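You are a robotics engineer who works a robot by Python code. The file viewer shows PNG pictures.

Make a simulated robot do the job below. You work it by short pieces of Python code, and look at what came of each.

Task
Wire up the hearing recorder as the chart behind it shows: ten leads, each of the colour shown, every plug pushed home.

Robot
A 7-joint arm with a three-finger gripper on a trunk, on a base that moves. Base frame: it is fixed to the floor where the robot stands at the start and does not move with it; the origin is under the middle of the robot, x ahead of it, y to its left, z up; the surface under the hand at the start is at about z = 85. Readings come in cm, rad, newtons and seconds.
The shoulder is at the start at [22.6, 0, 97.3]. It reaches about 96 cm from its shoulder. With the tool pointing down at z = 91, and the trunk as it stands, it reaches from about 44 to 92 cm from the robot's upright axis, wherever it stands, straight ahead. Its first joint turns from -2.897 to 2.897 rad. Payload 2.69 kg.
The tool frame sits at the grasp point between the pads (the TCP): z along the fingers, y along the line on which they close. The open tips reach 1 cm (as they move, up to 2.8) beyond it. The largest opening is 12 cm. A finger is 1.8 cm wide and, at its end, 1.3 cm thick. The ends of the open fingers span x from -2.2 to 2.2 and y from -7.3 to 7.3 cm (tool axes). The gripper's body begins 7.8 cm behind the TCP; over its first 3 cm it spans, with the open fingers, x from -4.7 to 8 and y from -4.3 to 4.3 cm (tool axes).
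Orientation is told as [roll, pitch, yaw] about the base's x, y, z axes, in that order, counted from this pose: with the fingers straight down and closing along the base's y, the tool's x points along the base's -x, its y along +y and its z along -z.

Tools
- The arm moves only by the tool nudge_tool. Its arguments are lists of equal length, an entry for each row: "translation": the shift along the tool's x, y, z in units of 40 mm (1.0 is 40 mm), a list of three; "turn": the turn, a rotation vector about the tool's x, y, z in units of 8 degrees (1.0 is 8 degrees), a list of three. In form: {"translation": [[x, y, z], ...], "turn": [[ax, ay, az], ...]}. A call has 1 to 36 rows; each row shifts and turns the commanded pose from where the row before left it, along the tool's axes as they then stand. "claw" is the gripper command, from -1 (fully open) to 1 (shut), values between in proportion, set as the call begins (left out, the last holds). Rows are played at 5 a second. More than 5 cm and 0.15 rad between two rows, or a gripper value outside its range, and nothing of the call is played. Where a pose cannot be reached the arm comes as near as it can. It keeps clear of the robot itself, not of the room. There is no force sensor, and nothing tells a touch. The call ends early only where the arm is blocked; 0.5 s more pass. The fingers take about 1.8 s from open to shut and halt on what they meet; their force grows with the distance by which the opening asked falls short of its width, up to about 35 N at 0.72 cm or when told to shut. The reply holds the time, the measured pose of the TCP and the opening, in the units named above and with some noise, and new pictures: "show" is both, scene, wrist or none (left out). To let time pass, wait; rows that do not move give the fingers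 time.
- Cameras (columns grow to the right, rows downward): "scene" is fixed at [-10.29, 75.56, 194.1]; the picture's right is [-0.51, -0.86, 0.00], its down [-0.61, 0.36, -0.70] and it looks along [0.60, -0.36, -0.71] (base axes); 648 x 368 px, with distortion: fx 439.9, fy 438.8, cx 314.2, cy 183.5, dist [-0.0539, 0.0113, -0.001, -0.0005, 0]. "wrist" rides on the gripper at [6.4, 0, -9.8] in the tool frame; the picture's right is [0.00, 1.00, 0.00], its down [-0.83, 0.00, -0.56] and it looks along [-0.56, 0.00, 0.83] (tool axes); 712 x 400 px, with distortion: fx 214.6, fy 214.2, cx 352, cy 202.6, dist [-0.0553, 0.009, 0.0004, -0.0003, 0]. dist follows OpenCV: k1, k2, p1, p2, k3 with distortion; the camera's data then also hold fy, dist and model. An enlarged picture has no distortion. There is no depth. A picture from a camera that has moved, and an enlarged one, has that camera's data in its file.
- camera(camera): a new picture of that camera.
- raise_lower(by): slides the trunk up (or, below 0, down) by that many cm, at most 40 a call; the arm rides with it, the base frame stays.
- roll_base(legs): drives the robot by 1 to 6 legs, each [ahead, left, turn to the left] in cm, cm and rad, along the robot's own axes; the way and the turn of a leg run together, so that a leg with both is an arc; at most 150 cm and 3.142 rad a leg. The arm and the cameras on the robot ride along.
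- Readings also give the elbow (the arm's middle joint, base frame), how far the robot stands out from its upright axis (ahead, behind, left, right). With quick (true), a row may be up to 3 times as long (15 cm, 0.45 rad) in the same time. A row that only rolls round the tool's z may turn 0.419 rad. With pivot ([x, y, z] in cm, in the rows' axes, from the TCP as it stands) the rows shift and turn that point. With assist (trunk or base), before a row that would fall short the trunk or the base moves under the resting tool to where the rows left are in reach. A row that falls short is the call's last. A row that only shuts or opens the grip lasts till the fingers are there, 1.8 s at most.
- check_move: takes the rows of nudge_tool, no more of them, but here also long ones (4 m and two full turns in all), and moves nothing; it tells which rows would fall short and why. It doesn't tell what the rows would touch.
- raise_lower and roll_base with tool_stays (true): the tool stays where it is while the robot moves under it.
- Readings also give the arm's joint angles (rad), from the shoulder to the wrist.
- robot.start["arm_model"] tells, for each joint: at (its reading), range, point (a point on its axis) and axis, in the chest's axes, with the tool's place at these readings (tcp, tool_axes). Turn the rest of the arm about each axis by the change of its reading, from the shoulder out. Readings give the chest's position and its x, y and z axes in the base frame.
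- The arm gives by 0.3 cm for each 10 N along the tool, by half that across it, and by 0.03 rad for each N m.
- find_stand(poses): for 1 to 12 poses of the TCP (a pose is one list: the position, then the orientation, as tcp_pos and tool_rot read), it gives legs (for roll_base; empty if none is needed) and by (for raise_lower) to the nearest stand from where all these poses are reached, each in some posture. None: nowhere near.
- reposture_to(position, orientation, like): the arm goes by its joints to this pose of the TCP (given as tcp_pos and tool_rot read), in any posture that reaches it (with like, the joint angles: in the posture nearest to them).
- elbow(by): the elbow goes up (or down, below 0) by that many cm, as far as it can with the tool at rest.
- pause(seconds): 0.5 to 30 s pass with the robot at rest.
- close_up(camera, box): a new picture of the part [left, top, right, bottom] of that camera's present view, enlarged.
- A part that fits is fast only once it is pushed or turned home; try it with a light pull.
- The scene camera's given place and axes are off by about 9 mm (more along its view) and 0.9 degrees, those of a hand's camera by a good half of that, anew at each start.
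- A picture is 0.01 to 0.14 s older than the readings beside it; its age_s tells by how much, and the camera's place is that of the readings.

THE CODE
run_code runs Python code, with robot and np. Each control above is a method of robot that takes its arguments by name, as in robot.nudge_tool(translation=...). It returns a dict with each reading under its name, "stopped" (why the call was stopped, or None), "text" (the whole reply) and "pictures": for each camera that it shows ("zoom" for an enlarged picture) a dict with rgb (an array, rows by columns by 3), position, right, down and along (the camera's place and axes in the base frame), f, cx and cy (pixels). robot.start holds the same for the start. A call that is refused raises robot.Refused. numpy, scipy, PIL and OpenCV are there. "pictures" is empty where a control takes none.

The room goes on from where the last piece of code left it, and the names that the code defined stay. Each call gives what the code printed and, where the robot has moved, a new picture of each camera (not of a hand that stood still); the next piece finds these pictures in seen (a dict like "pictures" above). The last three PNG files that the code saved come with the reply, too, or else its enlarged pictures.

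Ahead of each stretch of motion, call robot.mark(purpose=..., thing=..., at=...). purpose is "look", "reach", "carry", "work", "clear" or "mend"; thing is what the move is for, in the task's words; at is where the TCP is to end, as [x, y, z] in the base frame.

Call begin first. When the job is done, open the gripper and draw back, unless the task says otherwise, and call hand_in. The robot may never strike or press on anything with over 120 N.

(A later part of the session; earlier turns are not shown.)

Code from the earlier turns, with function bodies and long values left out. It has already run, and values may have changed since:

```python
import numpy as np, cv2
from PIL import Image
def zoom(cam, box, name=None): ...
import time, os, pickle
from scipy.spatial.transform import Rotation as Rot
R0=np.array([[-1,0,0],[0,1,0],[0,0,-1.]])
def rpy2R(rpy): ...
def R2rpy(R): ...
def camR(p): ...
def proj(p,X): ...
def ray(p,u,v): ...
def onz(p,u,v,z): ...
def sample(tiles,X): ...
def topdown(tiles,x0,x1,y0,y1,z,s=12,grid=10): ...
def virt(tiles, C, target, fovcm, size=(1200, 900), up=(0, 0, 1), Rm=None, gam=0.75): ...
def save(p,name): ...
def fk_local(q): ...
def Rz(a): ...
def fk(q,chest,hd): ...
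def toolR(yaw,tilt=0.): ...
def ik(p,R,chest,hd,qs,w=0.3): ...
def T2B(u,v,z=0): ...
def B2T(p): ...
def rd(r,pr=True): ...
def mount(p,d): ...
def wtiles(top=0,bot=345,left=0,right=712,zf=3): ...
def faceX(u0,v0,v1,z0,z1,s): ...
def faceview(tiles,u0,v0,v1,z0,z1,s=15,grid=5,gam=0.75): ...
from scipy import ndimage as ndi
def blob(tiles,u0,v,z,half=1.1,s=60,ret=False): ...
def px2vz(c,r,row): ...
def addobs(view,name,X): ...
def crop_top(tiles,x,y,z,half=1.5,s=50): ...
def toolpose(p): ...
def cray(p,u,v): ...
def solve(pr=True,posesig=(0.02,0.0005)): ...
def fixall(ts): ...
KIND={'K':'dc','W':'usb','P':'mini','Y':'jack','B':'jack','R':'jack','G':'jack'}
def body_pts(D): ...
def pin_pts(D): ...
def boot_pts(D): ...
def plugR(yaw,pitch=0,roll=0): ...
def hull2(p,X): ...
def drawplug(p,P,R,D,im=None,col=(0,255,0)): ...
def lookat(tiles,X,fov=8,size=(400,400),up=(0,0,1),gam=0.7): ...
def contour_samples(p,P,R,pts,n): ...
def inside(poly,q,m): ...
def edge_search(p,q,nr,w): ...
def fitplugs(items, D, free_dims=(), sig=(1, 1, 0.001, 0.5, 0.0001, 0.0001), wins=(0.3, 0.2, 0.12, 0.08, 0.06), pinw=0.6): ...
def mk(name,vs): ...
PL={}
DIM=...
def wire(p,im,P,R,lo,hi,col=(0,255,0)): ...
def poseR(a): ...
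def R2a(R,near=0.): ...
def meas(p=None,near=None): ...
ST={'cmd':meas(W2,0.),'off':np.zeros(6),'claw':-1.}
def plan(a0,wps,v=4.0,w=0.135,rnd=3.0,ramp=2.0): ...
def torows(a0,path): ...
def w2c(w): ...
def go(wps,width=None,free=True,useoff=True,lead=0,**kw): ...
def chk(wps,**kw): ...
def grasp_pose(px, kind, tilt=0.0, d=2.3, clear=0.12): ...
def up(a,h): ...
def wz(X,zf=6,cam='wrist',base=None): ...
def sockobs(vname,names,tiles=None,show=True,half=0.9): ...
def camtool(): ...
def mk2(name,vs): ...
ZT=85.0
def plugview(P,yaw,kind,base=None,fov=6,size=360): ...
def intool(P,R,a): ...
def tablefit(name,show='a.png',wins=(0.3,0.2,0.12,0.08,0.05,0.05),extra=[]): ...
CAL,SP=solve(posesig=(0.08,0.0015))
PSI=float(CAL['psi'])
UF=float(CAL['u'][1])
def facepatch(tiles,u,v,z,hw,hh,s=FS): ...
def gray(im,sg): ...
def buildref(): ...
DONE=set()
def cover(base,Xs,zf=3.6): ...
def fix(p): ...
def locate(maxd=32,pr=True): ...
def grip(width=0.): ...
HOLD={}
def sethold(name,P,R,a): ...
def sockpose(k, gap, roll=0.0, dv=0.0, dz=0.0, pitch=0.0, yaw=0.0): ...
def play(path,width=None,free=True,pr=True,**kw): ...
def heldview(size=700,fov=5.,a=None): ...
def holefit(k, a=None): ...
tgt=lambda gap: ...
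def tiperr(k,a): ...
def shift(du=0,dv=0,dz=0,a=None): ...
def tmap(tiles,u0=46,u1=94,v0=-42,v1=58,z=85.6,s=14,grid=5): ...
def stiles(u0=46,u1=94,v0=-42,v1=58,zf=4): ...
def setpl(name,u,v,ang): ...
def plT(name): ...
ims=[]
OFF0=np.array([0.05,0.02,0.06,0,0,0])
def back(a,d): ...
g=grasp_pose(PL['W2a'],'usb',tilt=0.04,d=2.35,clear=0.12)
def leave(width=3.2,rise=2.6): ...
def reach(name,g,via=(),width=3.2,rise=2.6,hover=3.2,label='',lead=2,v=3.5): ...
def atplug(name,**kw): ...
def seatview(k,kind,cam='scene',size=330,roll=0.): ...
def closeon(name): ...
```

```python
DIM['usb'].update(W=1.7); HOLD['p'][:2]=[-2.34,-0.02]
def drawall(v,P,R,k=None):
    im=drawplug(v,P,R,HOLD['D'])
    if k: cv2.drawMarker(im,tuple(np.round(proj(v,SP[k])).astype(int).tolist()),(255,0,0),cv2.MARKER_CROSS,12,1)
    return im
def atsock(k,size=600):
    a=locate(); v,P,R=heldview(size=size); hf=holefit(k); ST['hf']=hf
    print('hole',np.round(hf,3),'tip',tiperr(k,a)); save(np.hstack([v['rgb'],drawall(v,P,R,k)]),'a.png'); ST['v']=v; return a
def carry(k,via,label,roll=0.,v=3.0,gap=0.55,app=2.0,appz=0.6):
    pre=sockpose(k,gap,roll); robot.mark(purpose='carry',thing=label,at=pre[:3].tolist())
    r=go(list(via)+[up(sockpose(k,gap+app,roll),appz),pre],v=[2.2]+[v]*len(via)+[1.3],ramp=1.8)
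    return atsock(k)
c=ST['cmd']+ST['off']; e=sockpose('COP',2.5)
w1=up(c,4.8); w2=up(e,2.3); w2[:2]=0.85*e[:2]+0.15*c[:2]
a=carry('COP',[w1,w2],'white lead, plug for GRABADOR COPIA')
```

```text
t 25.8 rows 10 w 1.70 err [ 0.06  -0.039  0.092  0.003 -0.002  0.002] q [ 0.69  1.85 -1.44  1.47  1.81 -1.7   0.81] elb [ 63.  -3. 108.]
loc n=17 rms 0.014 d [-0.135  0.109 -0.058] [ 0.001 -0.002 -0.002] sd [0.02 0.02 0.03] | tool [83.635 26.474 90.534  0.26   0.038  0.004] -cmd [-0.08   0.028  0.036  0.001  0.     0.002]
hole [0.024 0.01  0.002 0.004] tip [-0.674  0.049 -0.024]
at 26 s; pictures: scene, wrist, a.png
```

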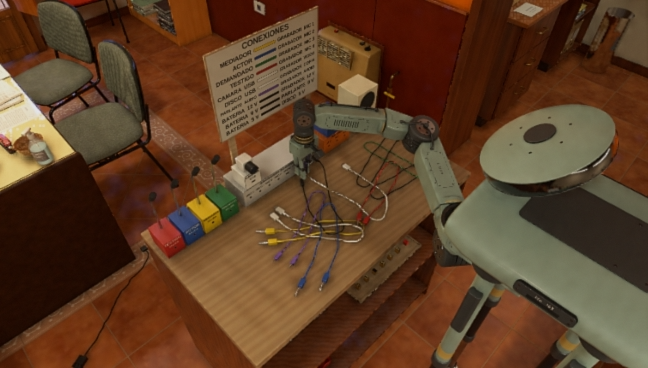

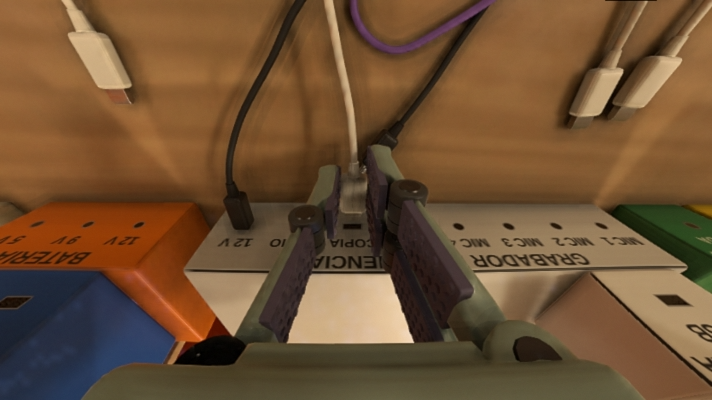

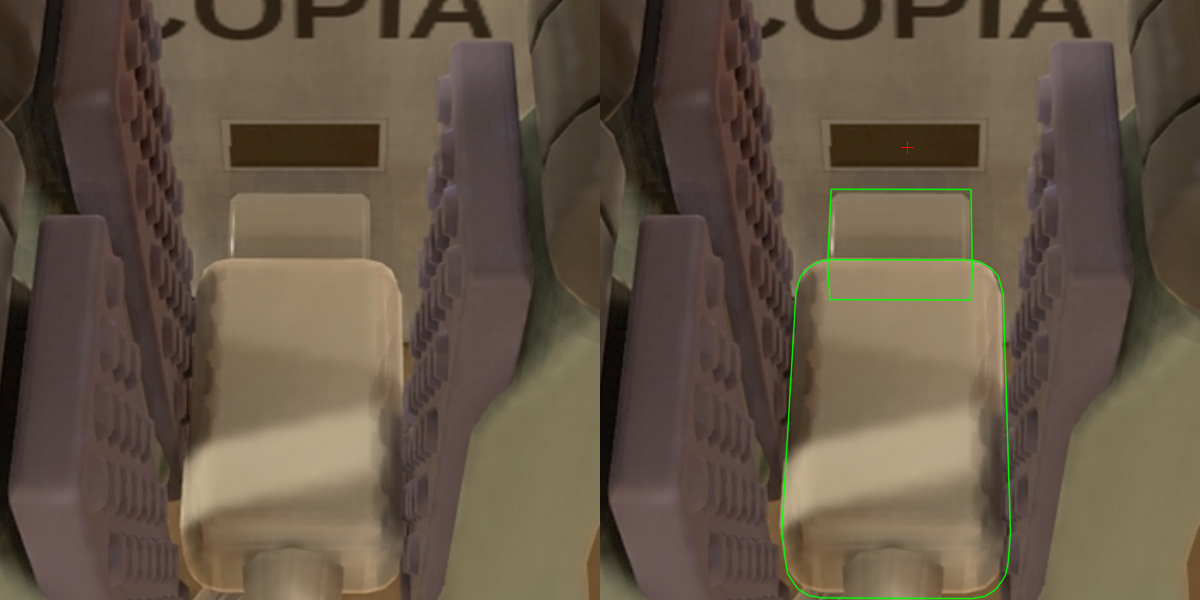

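```python
def refine_hold(v,apply=True):
    a=ST['loc']; Rt=poseR(a); P=a[:3]+Rt@HOLD['p']; R=Rt@HOLD['R']; D=HOLD['D']; g=cv2.GaussianBlur(v['rgb'].astype(np.float32),(0,0),1.0)
    def prof(pts,dirv,w):
        ss=np.arange(-w,w+1e-6,0.004); uv=proj(v,P+(pts[:,None]+ss[None,:,None]*np.array(dirv))@R.T).astype(np.float32)
        pr=cv2.remap(g,uv[...,0],uv[...,1],cv2.INTER_LINEAR).mean(0); return ss[2:-2],np.linalg.norm(pr[4:]-pr[:-4],axis=1)
    out=[]
    zt=D['ph']/2-0.05 if D['pw']>1 else 0
    x0=0.38 if D['pw']>1 else 0.6; segs=[(x0,D['pl']-0.18)] if D['pl']<2 else [(0.75,1.4),(2.0,D['pl']-0.2)]
    for s0,s1 in segs:
        xs=np.linspace(s0,s1,15); ss,gl=prof(np.c_[xs,np.full(15,D['pw']/2),np.full(15,zt)],(0,1,0),0.2); _,gr=prof(np.c_[xs,np.full(15,-D['pw']/2),np.full(15,zt)],(0,1,0),0.2)
        sc=ndi.maximum_filter1d(gl,5)*ndi.maximum_filter1d(gr,5); k=ndi.gaussian_filter1d(sc,2).argmax(); sl=slice(max(k-5,0),k+6)
        out.append(((s0+s1)/2,(ss[sl][gl[sl].argmax()]+ss[sl][gr[sl].argmax()])/2))
    e=R.T@(P-v['position']); e[1]=0; e/=np.linalg.norm(e); n=np.array([-e[2],0,e[0]]); c=np.array([-D['r'],0,D['H']/2-D['r']])+D['r']*n
    ys=np.linspace(-D['W']/2+D['r'],D['W']/2-D['r'],21); ss,gf=prof(c+np.c_[ys*0,ys,ys*0],(1,0,0),0.35); dx=ss[gf.argmax()]
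    print('pin dy',[round(o[1],3) for o in out],'body front dx',round(dx,3))
    if apply:
        dy=out[-1][1]; HOLD['p']=HOLD['p']+HOLD['R'][:,1]*dy
    return out,dx
refine_hold(ST['v'])
def aim(k,roll=0.):
    hf=ST['hf']; off=ST['loc']-ST['cmd']; t0=tiperr(k,ST['loc']); print('trim v %.3f z %.3f'%(hf[0]-t0[1],hf[1]-t0[2]))
    return lambda depth:sockpose(k,-depth,roll,dv=hf[0],dz=hf[1])-off
tg=aim('COP')
robot.mark(purpose='work',thing='white plug into GRABADOR COPIA',at=sockpose('COP',-0.85)[:3].tolist())
r=play([tg(-0.4),tg(-0.15),tg(0.15),tg(0.55)])
def status(k,size=500):
    a=locate(); print('tip',tiperr(k,a),'cmd tip',tiperr(k,ST['cmd']),'pin',HOLD['D']['pl'])
    v,P,R=heldview(size=size); ST['v']=v; refine_hold(v,False); save(np.hstack([v['rgb'],drawall(v,P,R)]),'a.png')
status('COP')
```

```text
pin dy [np.float64(0.004)] body front dx 0.01
trim v -0.030 z 0.034
t 27.0 rows 4 w 1.70 err [-0.12  -0.067 -0.078  0.003 -0.009  0.003] q [ 0.66  1.84 -1.44  1.41  1.8  -1.71  0.78] elb [ 64.  -2. 107.]
loc n=15 rms 0.013 d [-0.156  0.103  0.116] [ 0.    -0.002 -0.001] sd [0.02 0.02 0.02] | tool [84.624 26.728 90.582  0.259  0.031  0.004] -cmd [-0.28  -0.008  0.049  0.002 -0.007  0.003]
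tip [0.331 0.044 0.001] cmd tip [ 0.621 -0.032 -0.026] pin 0.85
pin dy [np.float64(-0.016)] body front dx 0.046
at 27 s; pictures: scene, wrist, a.png
```

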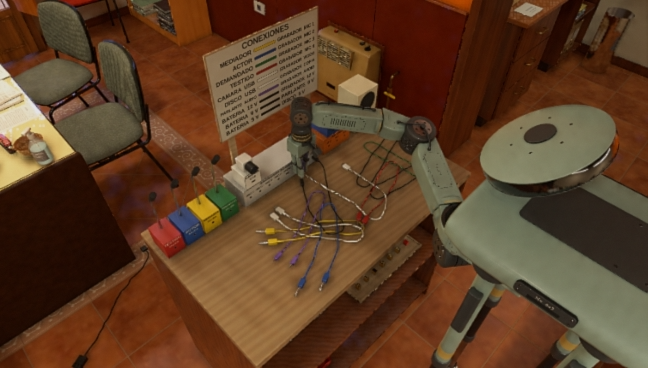

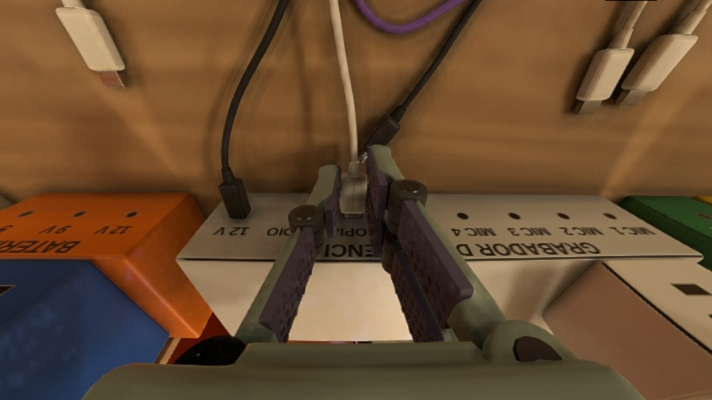

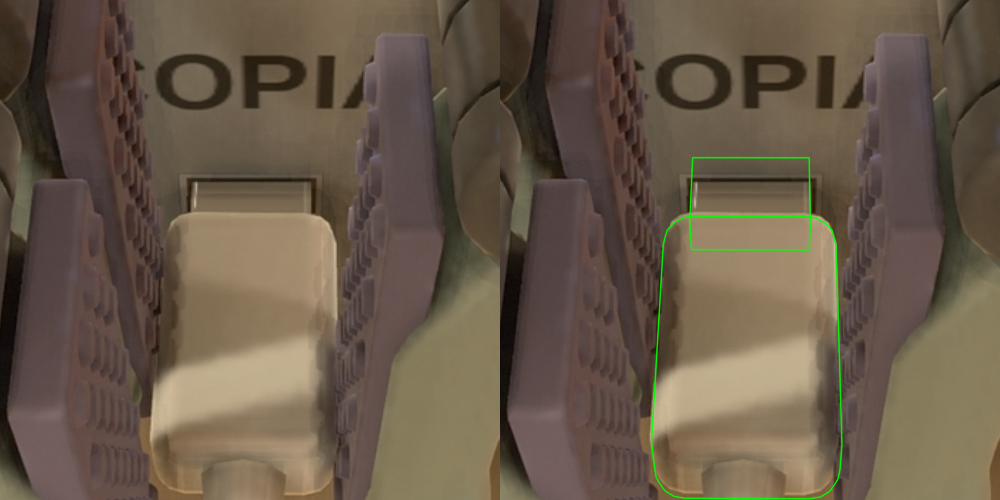

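```python
r=play([tg(0.9),tg(1.25),tg(1.55),tg(1.55),tg(1.55),tg(1.1),tg(0.72)])
status('COP')
```

```text
t 28.6 rows 7 w 1.70 err [ 0.16   0.066  0.061  0.003 -0.001  0.001] q [ 0.65  1.84 -1.44  1.4   1.79 -1.71  0.78] elb [ 64.  -2. 107.]
loc n=12 rms 0.013 d [-0.18   0.061 -0.03 ] [ 0.001 -0.001  0.   ] sd [0.02 0.03 0.02] | tool [85.048 26.867 90.572  0.261  0.038  0.002] -cmd [-0.021  0.087  0.039  0.003 -0.     0.001]
tip [0.792 0.07  0.013] cmd tip [ 0.791 -0.032 -0.026] pin 0.85
pin dy [np.float64(0.126)] body front dx 0.054
at 29 s; pictures: scene, wrist, a.png
```

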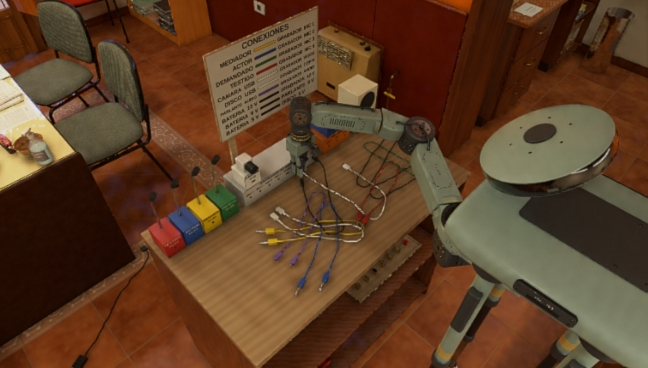

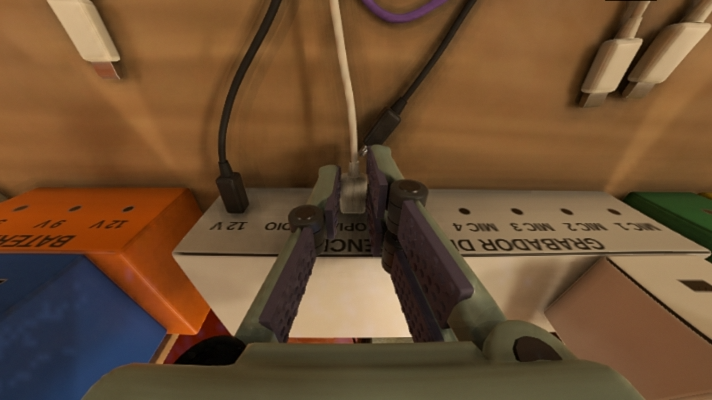

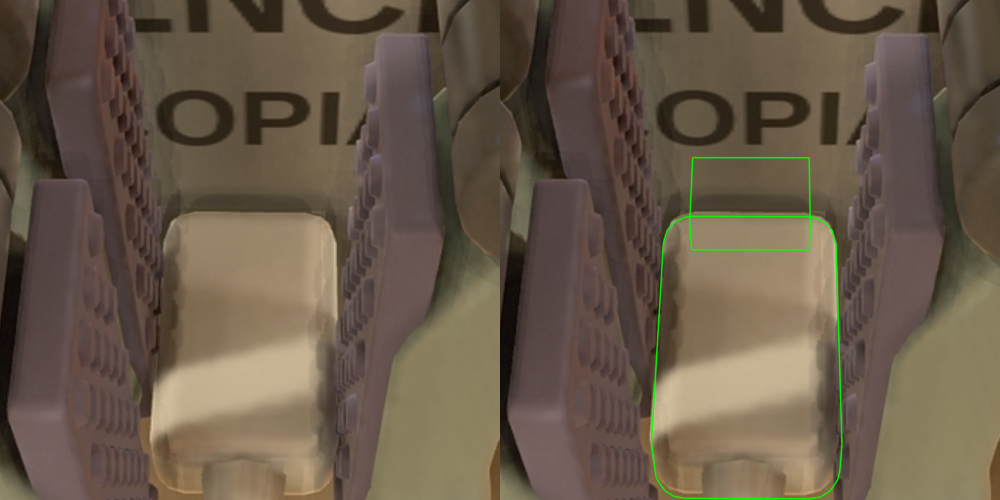

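```python
DONE.add('COP')
tablefit('K1a'); print(plT('K1a'))
g=grasp_pose(PL['K1a'],'dc',tilt=0.105,d=2.33,clear=0.12); print(g,B2T(g[:3]))
```

```text
K1a moved [-0.021  0.011  0.035] res 0.007
[ 87.749   5.39  -33.245]
[81.012 28.344 88.135 -0.323  0.105  0.   ] [85.555  6.828 88.135]
at 29 s; pictures: a.png
```

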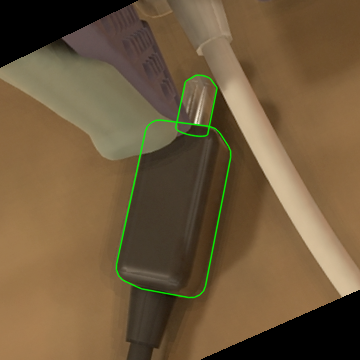

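```python
PL['K1a'][3]=PSI+np.radians(-34.5)
g=grasp_pose(PL['K1a'],'dc',tilt=0.105,d=2.33,clear=0.12)
ST['off']=np.array([-0.04,0.03,0.04,0,0,0])
robot.mark(purpose='reach',thing='black lead, plug for BATERIA 12 V',at=g[:3].tolist())
c=ST['cmd']+ST['off']
def side(a,d): b=np.array(a,float); b[:3]+=d*plugR(a[3])[:,1]; return b
r=go([up(c,2.4),side(up(g,4.6),0.45),side(up(g,1.9),0.45),g],width=2.7,lead=2,v=[1.8,2.5,1.5,1.0],ramp=1.4)
a=atplug('K1a')
```

```text
t 31.7 rows 13 w 2.69 err [ 0.156  0.082  0.018  0.004 -0.002 -0.   ] q [ 0.68  1.89 -1.51  1.61  1.79 -1.61  1.54] elb [ 63.  -3. 109.]
loc n=13 rms 0.012 d [-0.176  0.076  0.065] [-0.001  0.001 -0.002] sd [0.02 0.02 0.03] | tool [81.021 28.462 88.17  -0.343  0.102 -0.001] -cmd [-0.049  0.094  0.074  0.002 -0.003 -0.001]
K1a moved [-0.033  0.03   0.004] res 0.004
plug in tool [-2.342 -0.042  2.773] yaw 0.002 front ahead of finger 0.14
at 32 s; pictures: scene, wrist, a.png
```

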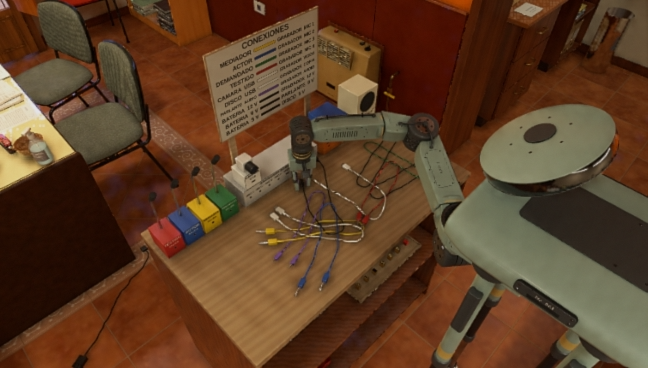

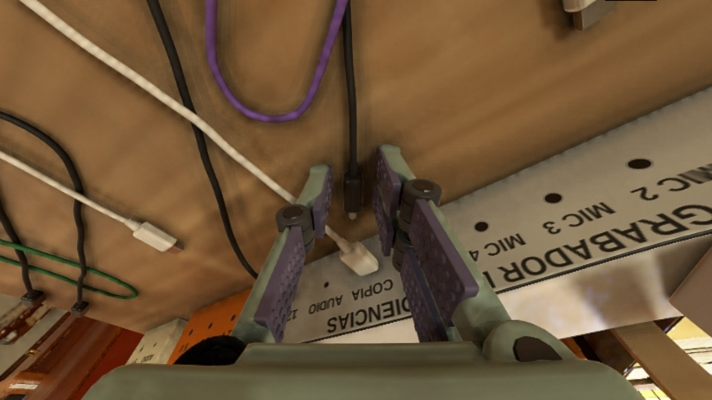

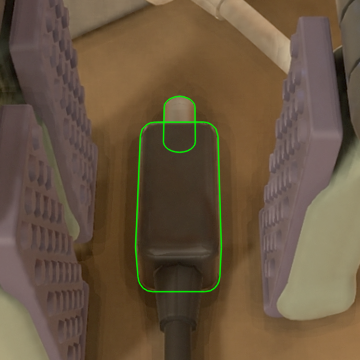

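```python
def closeon(name):
    P,R=ST['pl']; a=ST['loc']; sethold(name,P,R,a)
    HOLD['p'][1]=-0.03; ypr=Rot.from_matrix(R0.T@HOLD['R']).as_euler('ZYX')
    Rr=HOLD['R']; x=Rr[:,0].copy(); x[1]=0; x/=np.linalg.norm(x); y=np.array([0,1.,0]); HOLD['R']=np.c_[x,y,np.cross(x,y)]
    grip(0.); a=locate(pr=False); v,P,R=heldview(size=400); o,dx=refine_hold(v); HOLD['dx0']=dx; save(np.hstack([v['rgb'],drawall(v,P,R)]),'a.png'); return a
a=closeon('K1a')
save(tmap(stiles(46,94,-42,30),46,94,-42,35,s=14),'b.png')
```

```text
hold [-2.342 -0.042  2.773] ypr [0.002 0.102 0.002]
t 32.7 width 1.31 None
pin dy [np.float64(0.014)] body front dx -0.026
at 33 s; pictures: scene, wrist, a.png, b.png
```

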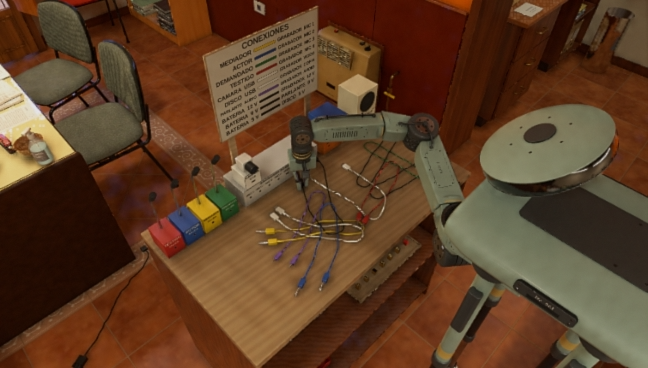

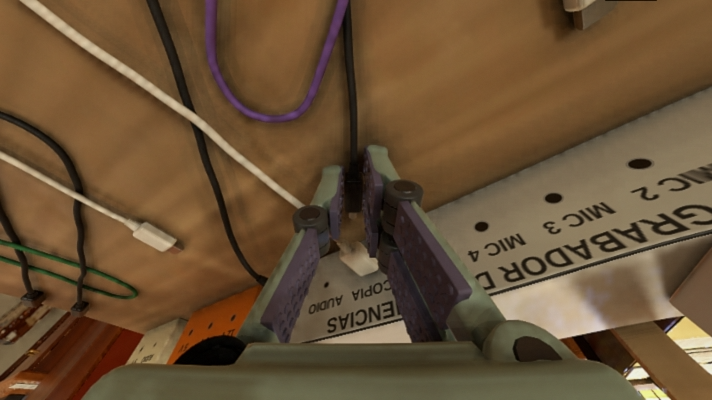

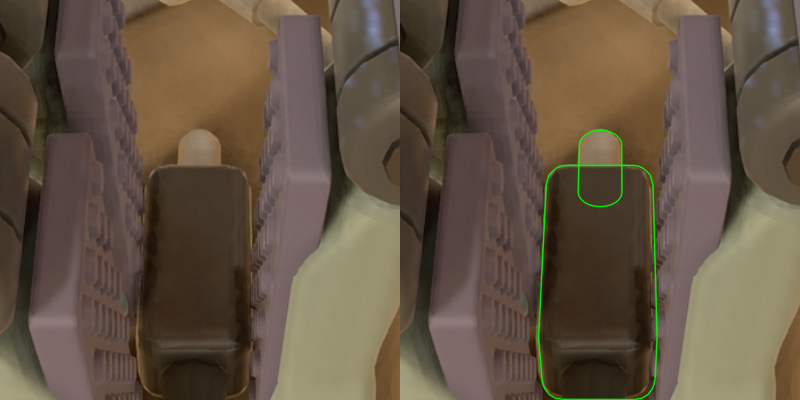

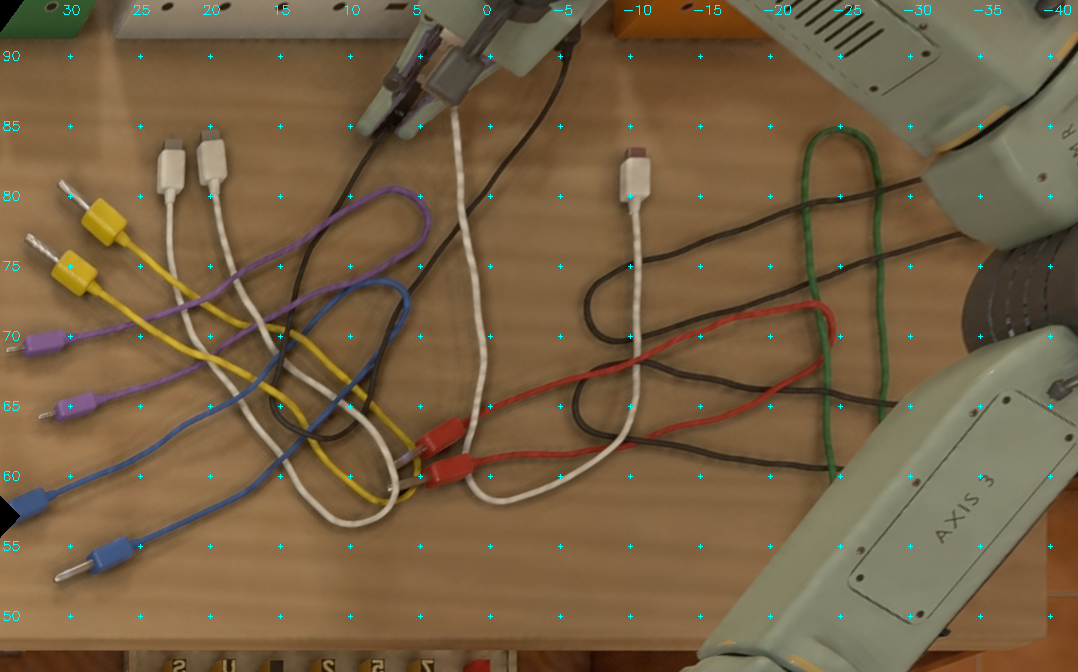

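```python
def plugat(u,v,z,yaw=0.,roll=0.,pitch=0.):
    # tool pose for the held plug's body front at table-frame (u,v,z), yaw in degrees from the insertion direction
    Rp=plugR(PSI+np.radians(yaw),pitch,roll); Rt=Rp@HOLD['R'].T; return np.r_[T2B(u,v,z)-Rt@HOLD['p'],R2a(Rt,PSI+np.radians(yaw))]
c=ST['cmd']+ST['off']
a=carry('B12',[up(back(c,1.9),0.7),plugat(86.0,6.3,90.3,-33),plugat(87.5,-2,90.8,-20),plugat(88,-10.5,90.3,-3)],'black lead, plug for BATERIA 12 V')
refine_hold(ST['v'])
```

```text
t 35.9 rows 13 w 1.31 err [-0.034  0.028 -0.057 -0.     0.003 -0.002] q [ 0.99  1.79 -1.38  1.5   1.73 -1.68  0.55] elb [ 58. -13. 106.]
loc n=19 rms 0.015 d [-0.037  0.043 -0.045] [ 0.003 -0.002 -0.001] sd [0.02 0.01 0.03] | tool [87.613 10.709 90.493  0.255  0.108 -0.   ] -cmd [-0.058  0.087 -0.09  -0.002  0.006 -0.   ]
hole [-0.019  0.038 -0.     0.003] tip [-0.538  0.054 -0.11 ]
pin dy [np.float64(-0.062)] body front dx -0.01
at 37 s; pictures: scene, wrist, a.png
```

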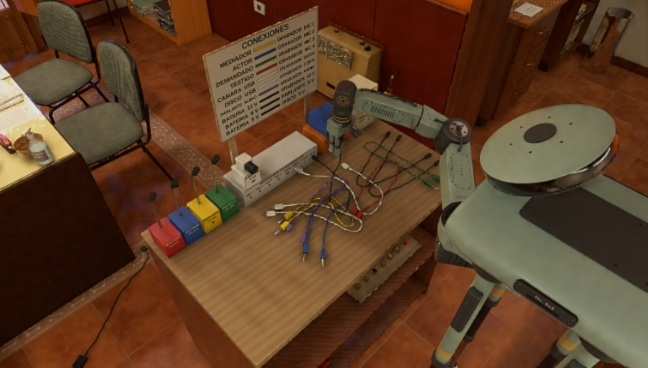

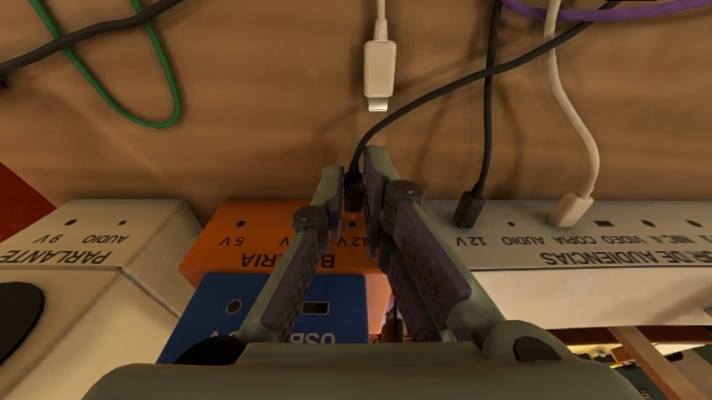

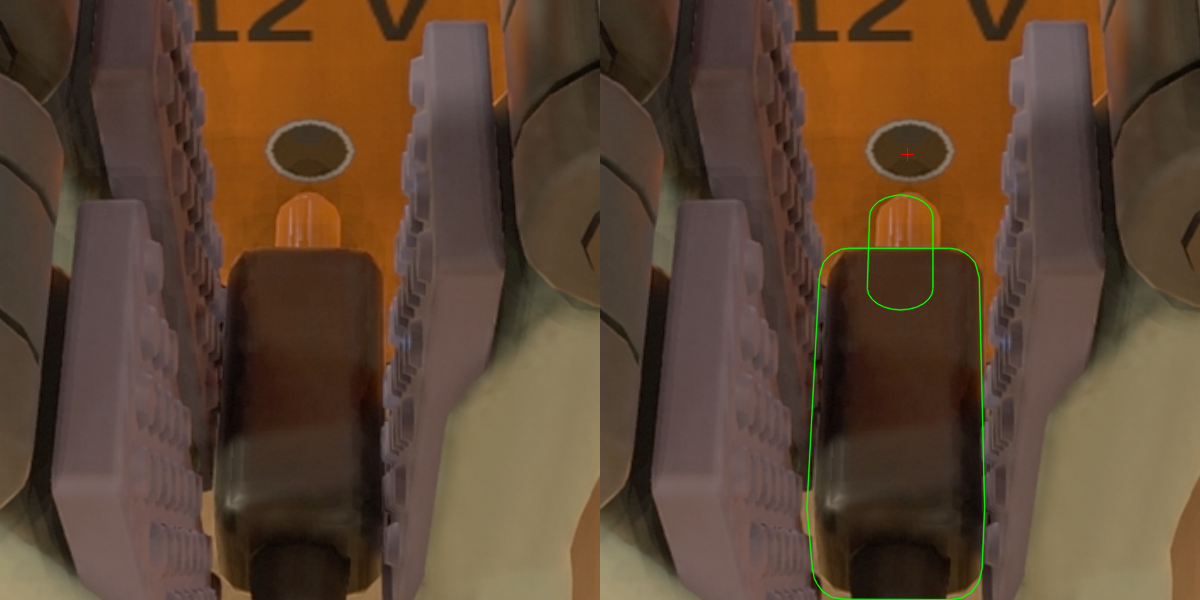

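```python
def insert(k,label,roll=0.,bias=(-0.02,0.01),over=0.72,first=0.6):
    hf=ST['hf']; off=ST['loc']-ST['cmd']; t0=tiperr(k,ST['loc']); pl=HOLD['D']['pl']; print('trim v %.3f z %.3f'%(hf[0]-t0[1],hf[1]-t0[2]))
    tg=lambda depth:sockpose(k,-depth,roll,dv=hf[0]+bias[0],dz=hf[1]+bias[1])-off
    ST['tg']=tg; robot.mark(purpose='work',thing=label,at=sockpose(k,-pl,roll)[:3].tolist())
    play([tg(min(t0[0]+0.15,-0.3)),tg(-0.15),tg(0.2),tg(first)],pr=False)
    a=locate(pr=False); t1=tiperr(k,a); v,P,R=heldview(size=400); o,dx=refine_hold(v,False); im=np.hstack([v['rgb']]); print('entered',t1,'+dx %.2f'%(t1[0]+dx-HOLD.get('dx0',0)))
    if t1[0]+dx-HOLD.get('dx0',0)<0.17:
        save(np.hstack([v['rgb'],drawall(v,P,R,k)]),'a.png'); print('NOT ENTERED'); return False
    return pushhome(k,first,over,im)
def pushhome(k,first=0.6,over=0.72,im=None):
    tg=ST['tg']; pl=HOLD['D']['pl']; n=int(np.ceil((pl+over-first)/(0.4 if pl<2 else 0.6)))
    play([tg(d) for d in np.linspace(first,pl+over,n+1)[1:]]+[tg(pl+over),tg(pl+over),tg(pl+0.25),tg(pl-0.12)])
    a=locate(); t1=tiperr(k,a); v,P,R=heldview(size=400); o,dx=refine_hold(v,False)
    print('tip',t1,'gap to face %.3f'%(pl-t1[0]-dx-0.0)); save(np.hstack(([im] if im is not None else [])+[v['rgb'],drawall(v,P,R)]),'a.png'); DONE.add(k); return True
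insert('B12','black plug into BATERIA 12 V')
save(tmap(stiles(46,94,-42,45,zf=5),46,94,-42,45,s=17),'b.png')
```

```text
trim v -0.010 z 0.147
pin dy [np.float64(-0.048)] body front dx -0.026
entered [ 0.339 -0.003  0.093] +dx 0.34
t 39.4 rows 7 w 1.31 err [ 0.03   0.037 -0.018  0.001  0.003 -0.002] q [ 0.95  1.8  -1.4   1.43  1.73 -1.69  0.51] elb [ 59. -11. 106.]
loc n=16 rms 0.015 d [-0.035  0.128 -0.027] [-0.    -0.001 -0.002] sd [0.02 0.01 0.02] | tool [88.992 11.074 90.721  0.258  0.1   -0.002] -cmd [-0.026  0.136 -0.04  -0.001  0.004 -0.002]
pin dy [np.float64(0.184)] body front dx 0.006
tip [ 0.868 -0.002  0.09 ] gap to face 0.076
at 39 s; pictures: scene, wrist, a.png, b.png
```

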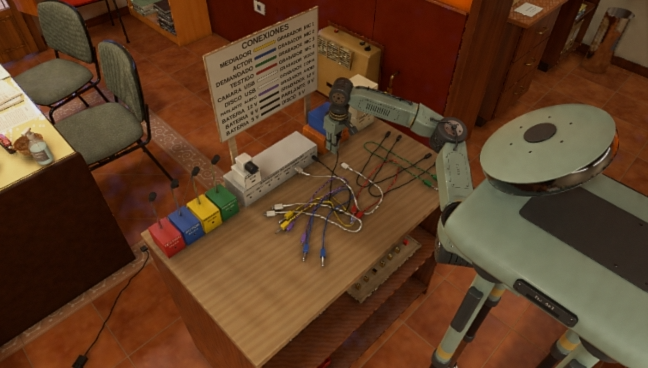

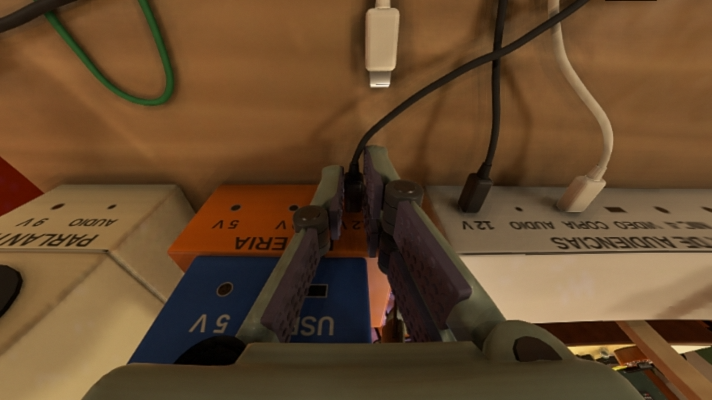

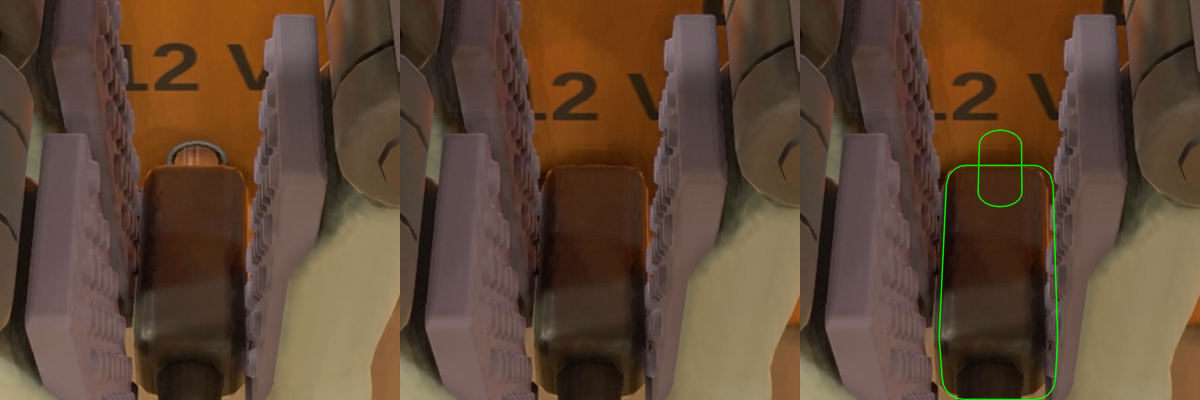

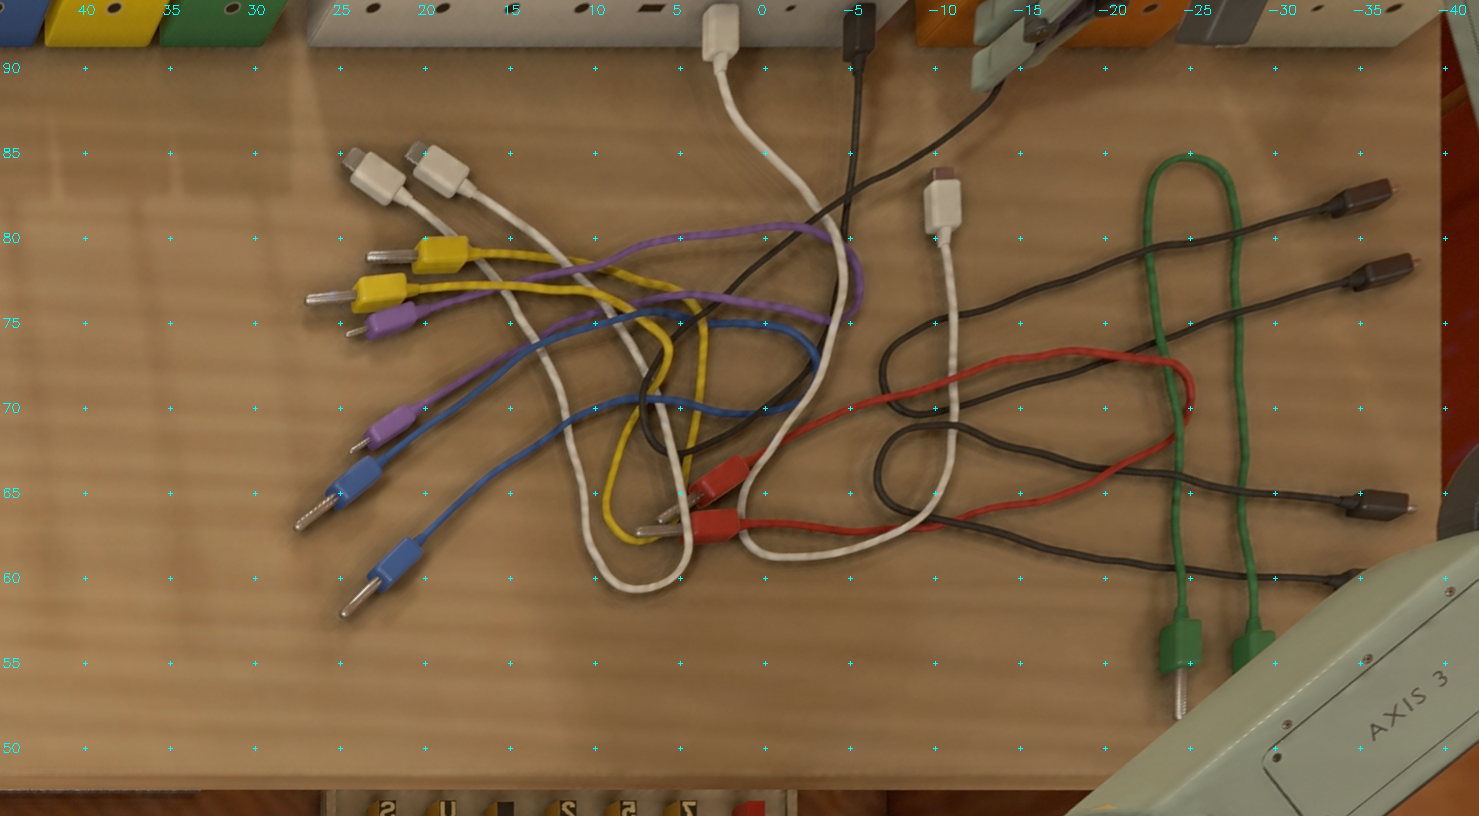

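```python
ts=stiles(56,88,-14,28,zf=6)
save(tmap(ts,56,88,-14,28,s=34),'b.png')
```

```text
at 39 s; pictures: b.png
```

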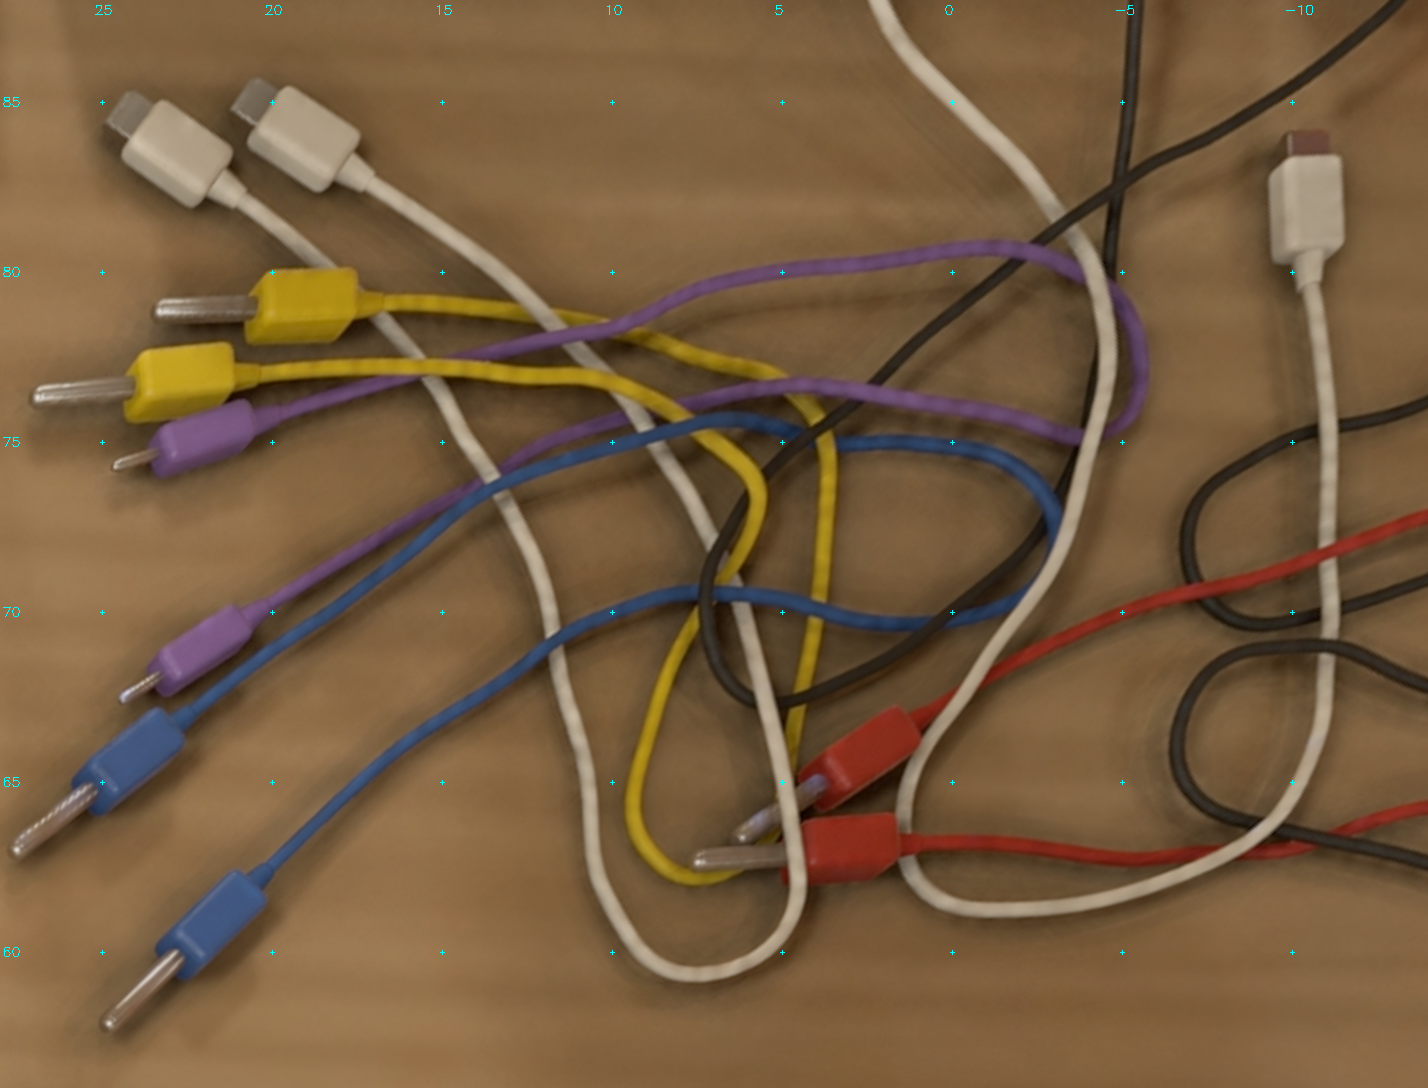

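```python
a=ST['loc']; P=a[:3]; R=poseR(a); c=P+R@np.array([-2,0,-8.])
t=[wz(c,6,cam='scene')]; v=lookat(t,c,19,(800,700),gam=0.6); im=v['rgb'].copy()
wire(v,im,P,R,(-2.4,-4.0,-13.3),(2.4,4.0,-8.6)); wire(v,im,P,R,(-4.7,-1.5,-12.8),(-2.4,1.5,-9.5),(255,255,0))
save(np.hstack([v['rgb'],im]),'b.png')
```

```text
at 39 s; pictures: b.png
```

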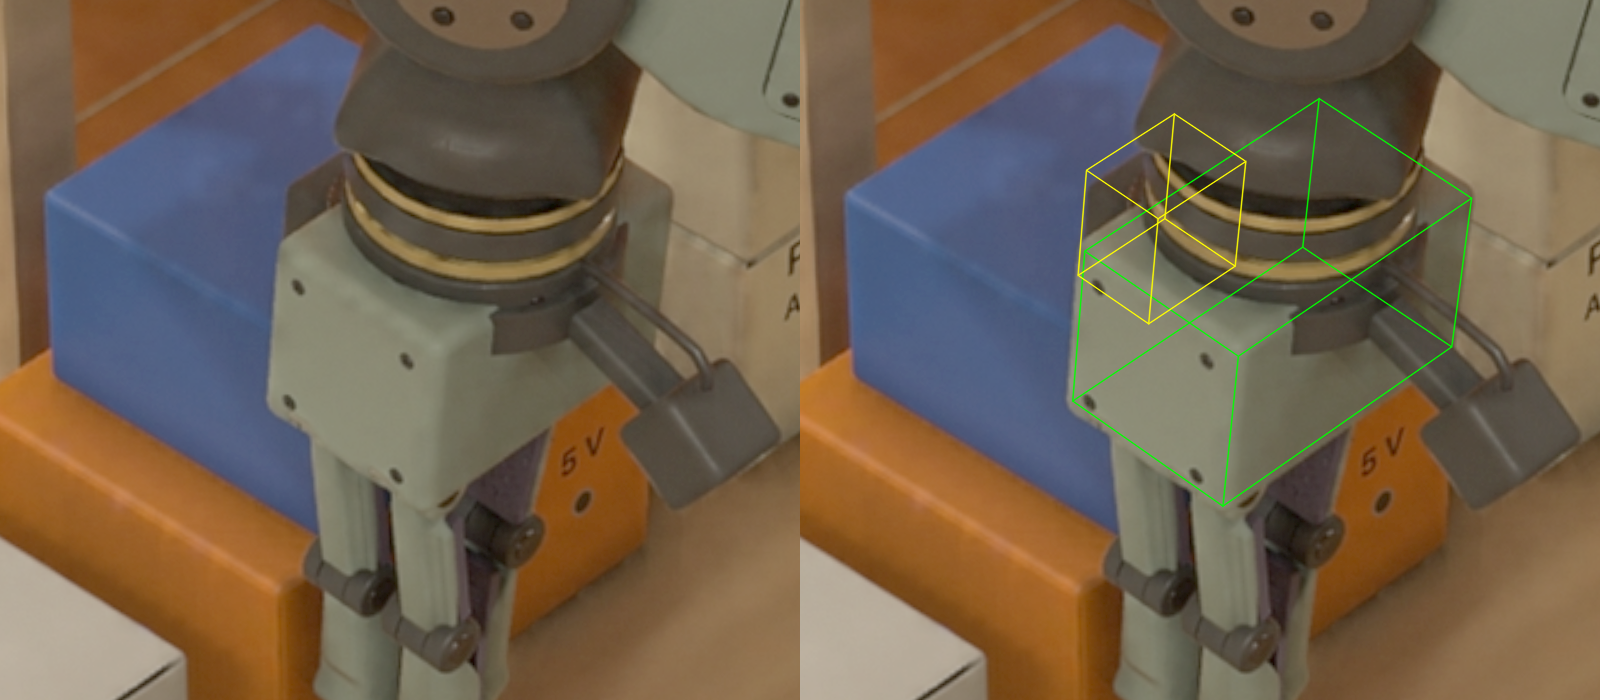

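```python
def sceneview(name,fov=None,size=300):
    kind=KIND[name[0]]; x=PL[name]; D=DIM[kind]; c=np.array([x[0],x[1],ZT+D['H']/2+x[2]])+(D['pl']-D['L'])/2*plugR(x[3])[:,0]
    return lookat([wz(c,6,cam='scene')],c,fov or (8 if kind=='jack' else 6.5),(size,size),up=(np.cos(x[3]),np.sin(x[3]),1.))
def scenefit(names,wins=(0.4,0.3,0.2,0.12,0.08),show='a.png'):
    ims=[]
    for name in names:
        v=sceneview(name); x=PL[name]; D=DIM[KIND[name[0]]]
        DD,xs,poses,e=fitplugs([[[v],(x[0],x[1],0,x[3],0,0)]],D,(),sig=(1,1,1e-3,0.5,1e-4,1e-4),wins=wins)
        PL[name]=xs[0]; print(name,plT(name),'moved',(xs[0]-x)[[0,1,3]],'res %.3f'%e); ims.append(drawplug(v,*poses[0],D))
    save(np.hstack(ims),show)
setpl('K2a',82.9,-36.3,-74); setpl('K2b',78.3,-37.6,-74); setpl('K3a',64.0,-37.3,-95)
scenefit(['K2a','K2b','K3a'])
g=grasp_pose(PL['K2a'],'dc',tilt=0.105,d=2.33,clear=0.1); print(g)
c=ST['cmd']+ST['off']
chk([back(up(c,3),0.5),up(back(c,5),5),up(g,3.0)])
```

```text
K2a [ 82.681 -36.183 -72.478] moved [-0.241  0.058  0.027] res 0.016
K2b [ 78.272 -37.417 -73.315] moved [-0.073  0.17   0.012] res 0.022
K3a [ 64.179 -37.239 -92.891] moved [0.158 0.105 0.037] res 0.014
[ 87.762 -11.766  88.115  -1.008   0.105   0.   ]
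every row is in reach
at 39 s; pictures: scene, wrist, a.png
```

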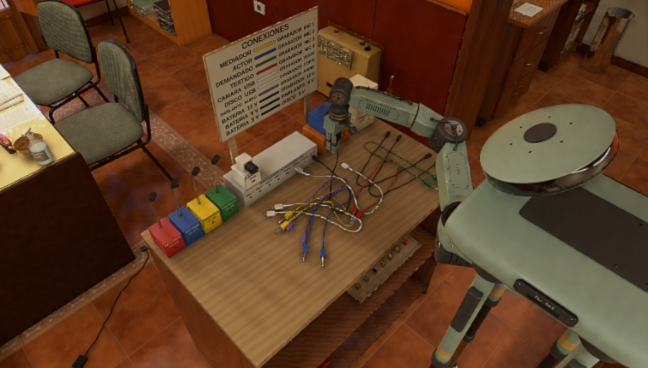

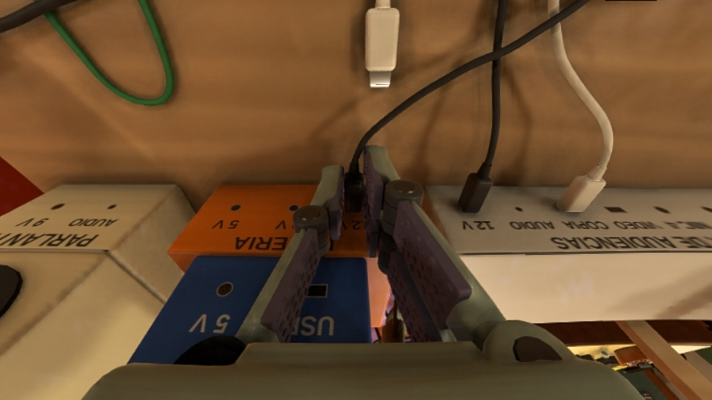

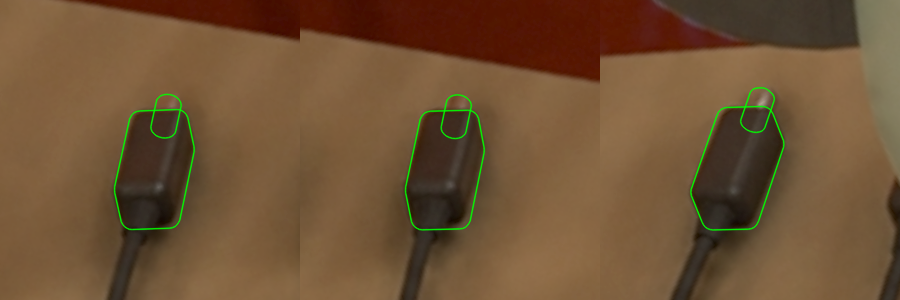

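```python
def boxpts(lo,hi,n=4):
    g=np.stack(np.meshgrid(*[np.linspace(lo[i],hi[i],n) for i in range(3)],indexing='ij'),-1).reshape(-1,3); return g
def handpts(w):
    h=w/2; cyl=lambda r,zs:np.array([[r*np.cos(a),r*np.sin(a),z] for a in np.linspace(0,6.283,20) for z in zs])
    return {'palm':boxpts((-2.6,-4.3,-13.7),(2.6,4.3,-8.3),7),'bump':boxpts((-4.7,-1.7,-12.8),(-2.4,1.7,-8.5),6),'cam':boxpts((5,-1.4,-12.6),(8.6,1.4,-9),3),
    'fing':np.vstack([boxpts((-2.2,h,-1.5),(2.2,h+1.3,2.75),5),boxpts((-0.9,-h-1.3,-1.5),(0.9,-h,2.75),5),boxpts((-2.25,h,-3),(2.25,h+1.9,-1.2),5),boxpts((-0.95,-h-1.9,-3),(0.95,-h,-1.2),4),
      boxpts((-2.2,max(h,1.0),-8.3),(2.2,3.3,-3),6),boxpts((-0.9,-3.3,-8.3),(0.9,-max(h,1.0),-3),5)]),
    'wrist':np.vstack([cyl(3.3,(-14,-16)),cyl(4.6,(-17,-19)),cyl(5.6,(-21,-23.5,-26,-28))])}
OBST={'rec':((UF,-6,85),(UF+11,26.5,92.3)),'bat':((UF,-23,85),(UF+11,-9.3,92.3)),'disc':((UF,-21,92),(UF+10,-11.3,98.25)),'spk':((UF-0.1,-37.5,85),(UF+10,-26.8,102.7)),
'cam':((UF,19.2,92),(UF+7,25.3,98.25)),'camtop':((UF+1.3,20.2,98),(UF+6,24.3,102.5)),'lens':((UF-1.5,20.85,98.75),(UF+2,23.75,101.7)),'mics':((UF,29.3,85),(UF+9,56,92.1)),
'necks':((UF+2.5,30.8,92),(UF+7,54.3,109.5)),'chart':((UF+12,-16,85),(UF+15,42,135))}
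def clearance(path,w=3.2,pr=True):
    HP=handpts(w); best={}
    for i,a in enumerate(path):
        for nm,pts in HP.items():
            X=(a[:3]+pts@poseR(a).T)@Rz(PSI)
            for on,(lo,hi) in OBST.items():
                q=np.maximum(np.array(lo)-X,X-np.array(hi)); d=(np.linalg.norm(np.maximum(q,0),axis=1)+np.minimum(q.max(1),0)).min()
                if d<best.get((nm,on),(9,))[0]: best[(nm,on)]=(d,i)
    o=sorted(best.items(),key=lambda t:t[1][0])[:3]
    if pr: print('clear',[(k,round(float(d),2),i) for k,(d,i) in o])
    return o[0][1][0] if o else 9
def go(wps,width=None,lead=0,check=True,**kw):
    path=plan(ST['cmd'],[np.array(a,float)-ST['off'] for a in wps],**kw)
    if check:
        d=clearance(path+ST['off'],width or ST['last']['width'])
        if d<-0.12: raise RuntimeError('path too close')
    if lead: path=np.vstack([np.tile(ST['cmd'],(lead,1)),path])
    return play(path,width)
def tohover(name,g,via=(),width=3.2,rise=2.8,hover=2.6,label='',lead=2,v=4.0,first=None):
    c=ST['cmd']+ST['off']; robot.mark(purpose='reach',thing=label,at=g[:3].tolist())
    wps=[back(up(c,rise),0.6) if first is None else first]+list(via)+[up(g,hover)]
    go(wps,width=width,lead=lead,v=[2.0]+[v]*(len(via)+1),ramp=1.8)
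    a=locate(); tablefit(name); print(plT(name)); return a
def descend(name,tilt,d=2.33,clear=0.1,via=()):
    g=grasp_pose(PL[name],KIND[name[0]],tilt=tilt,d=d,clear=clear); ST['off']=np.r_[(ST['loc']-ST['cmd'])[:3],0,0,0]
    go(list(via)+[g],v=1.2,ramp=1.3); return atplug(name)
c=ST['cmd']+ST['off']
m=up(back(c,6),4.5); m[:2]+=T2B(0,-5)[:2]; m[3]-=0.3
a=tohover('K2a',g,via=[m],label='second black lead, plug for BATERIA 9 V')
```

```text
clear [(('fing', 'bat'), 0.4, 0), (('fing', 'disc'), 1.14, 0), (('bump', 'disc'), 1.91, 0)]
t 43.4 rows 15 w 3.22 err [ 0.177  0.092 -0.145  0.002  0.002  0.001] q [ 1.24  1.85 -1.48  1.32  1.72 -1.7   1.35] elb [ 52. -19. 107.]
loc n=5 rms 0.007 d [-0.04   0.093  0.283] [-0.002  0.     0.001] sd [0.04 0.04 0.04] | tool [ 87.921 -11.64   90.826  -1.006   0.109   0.   ] -cmd [0.119 0.157 0.151 0.002 0.004 0.   ]
K2a moved [-0.027 -0.115 -0.054] res 0.009
[ 82.626 -36.287 -75.573]
at 43 s; pictures: scene, wrist, a.png
```

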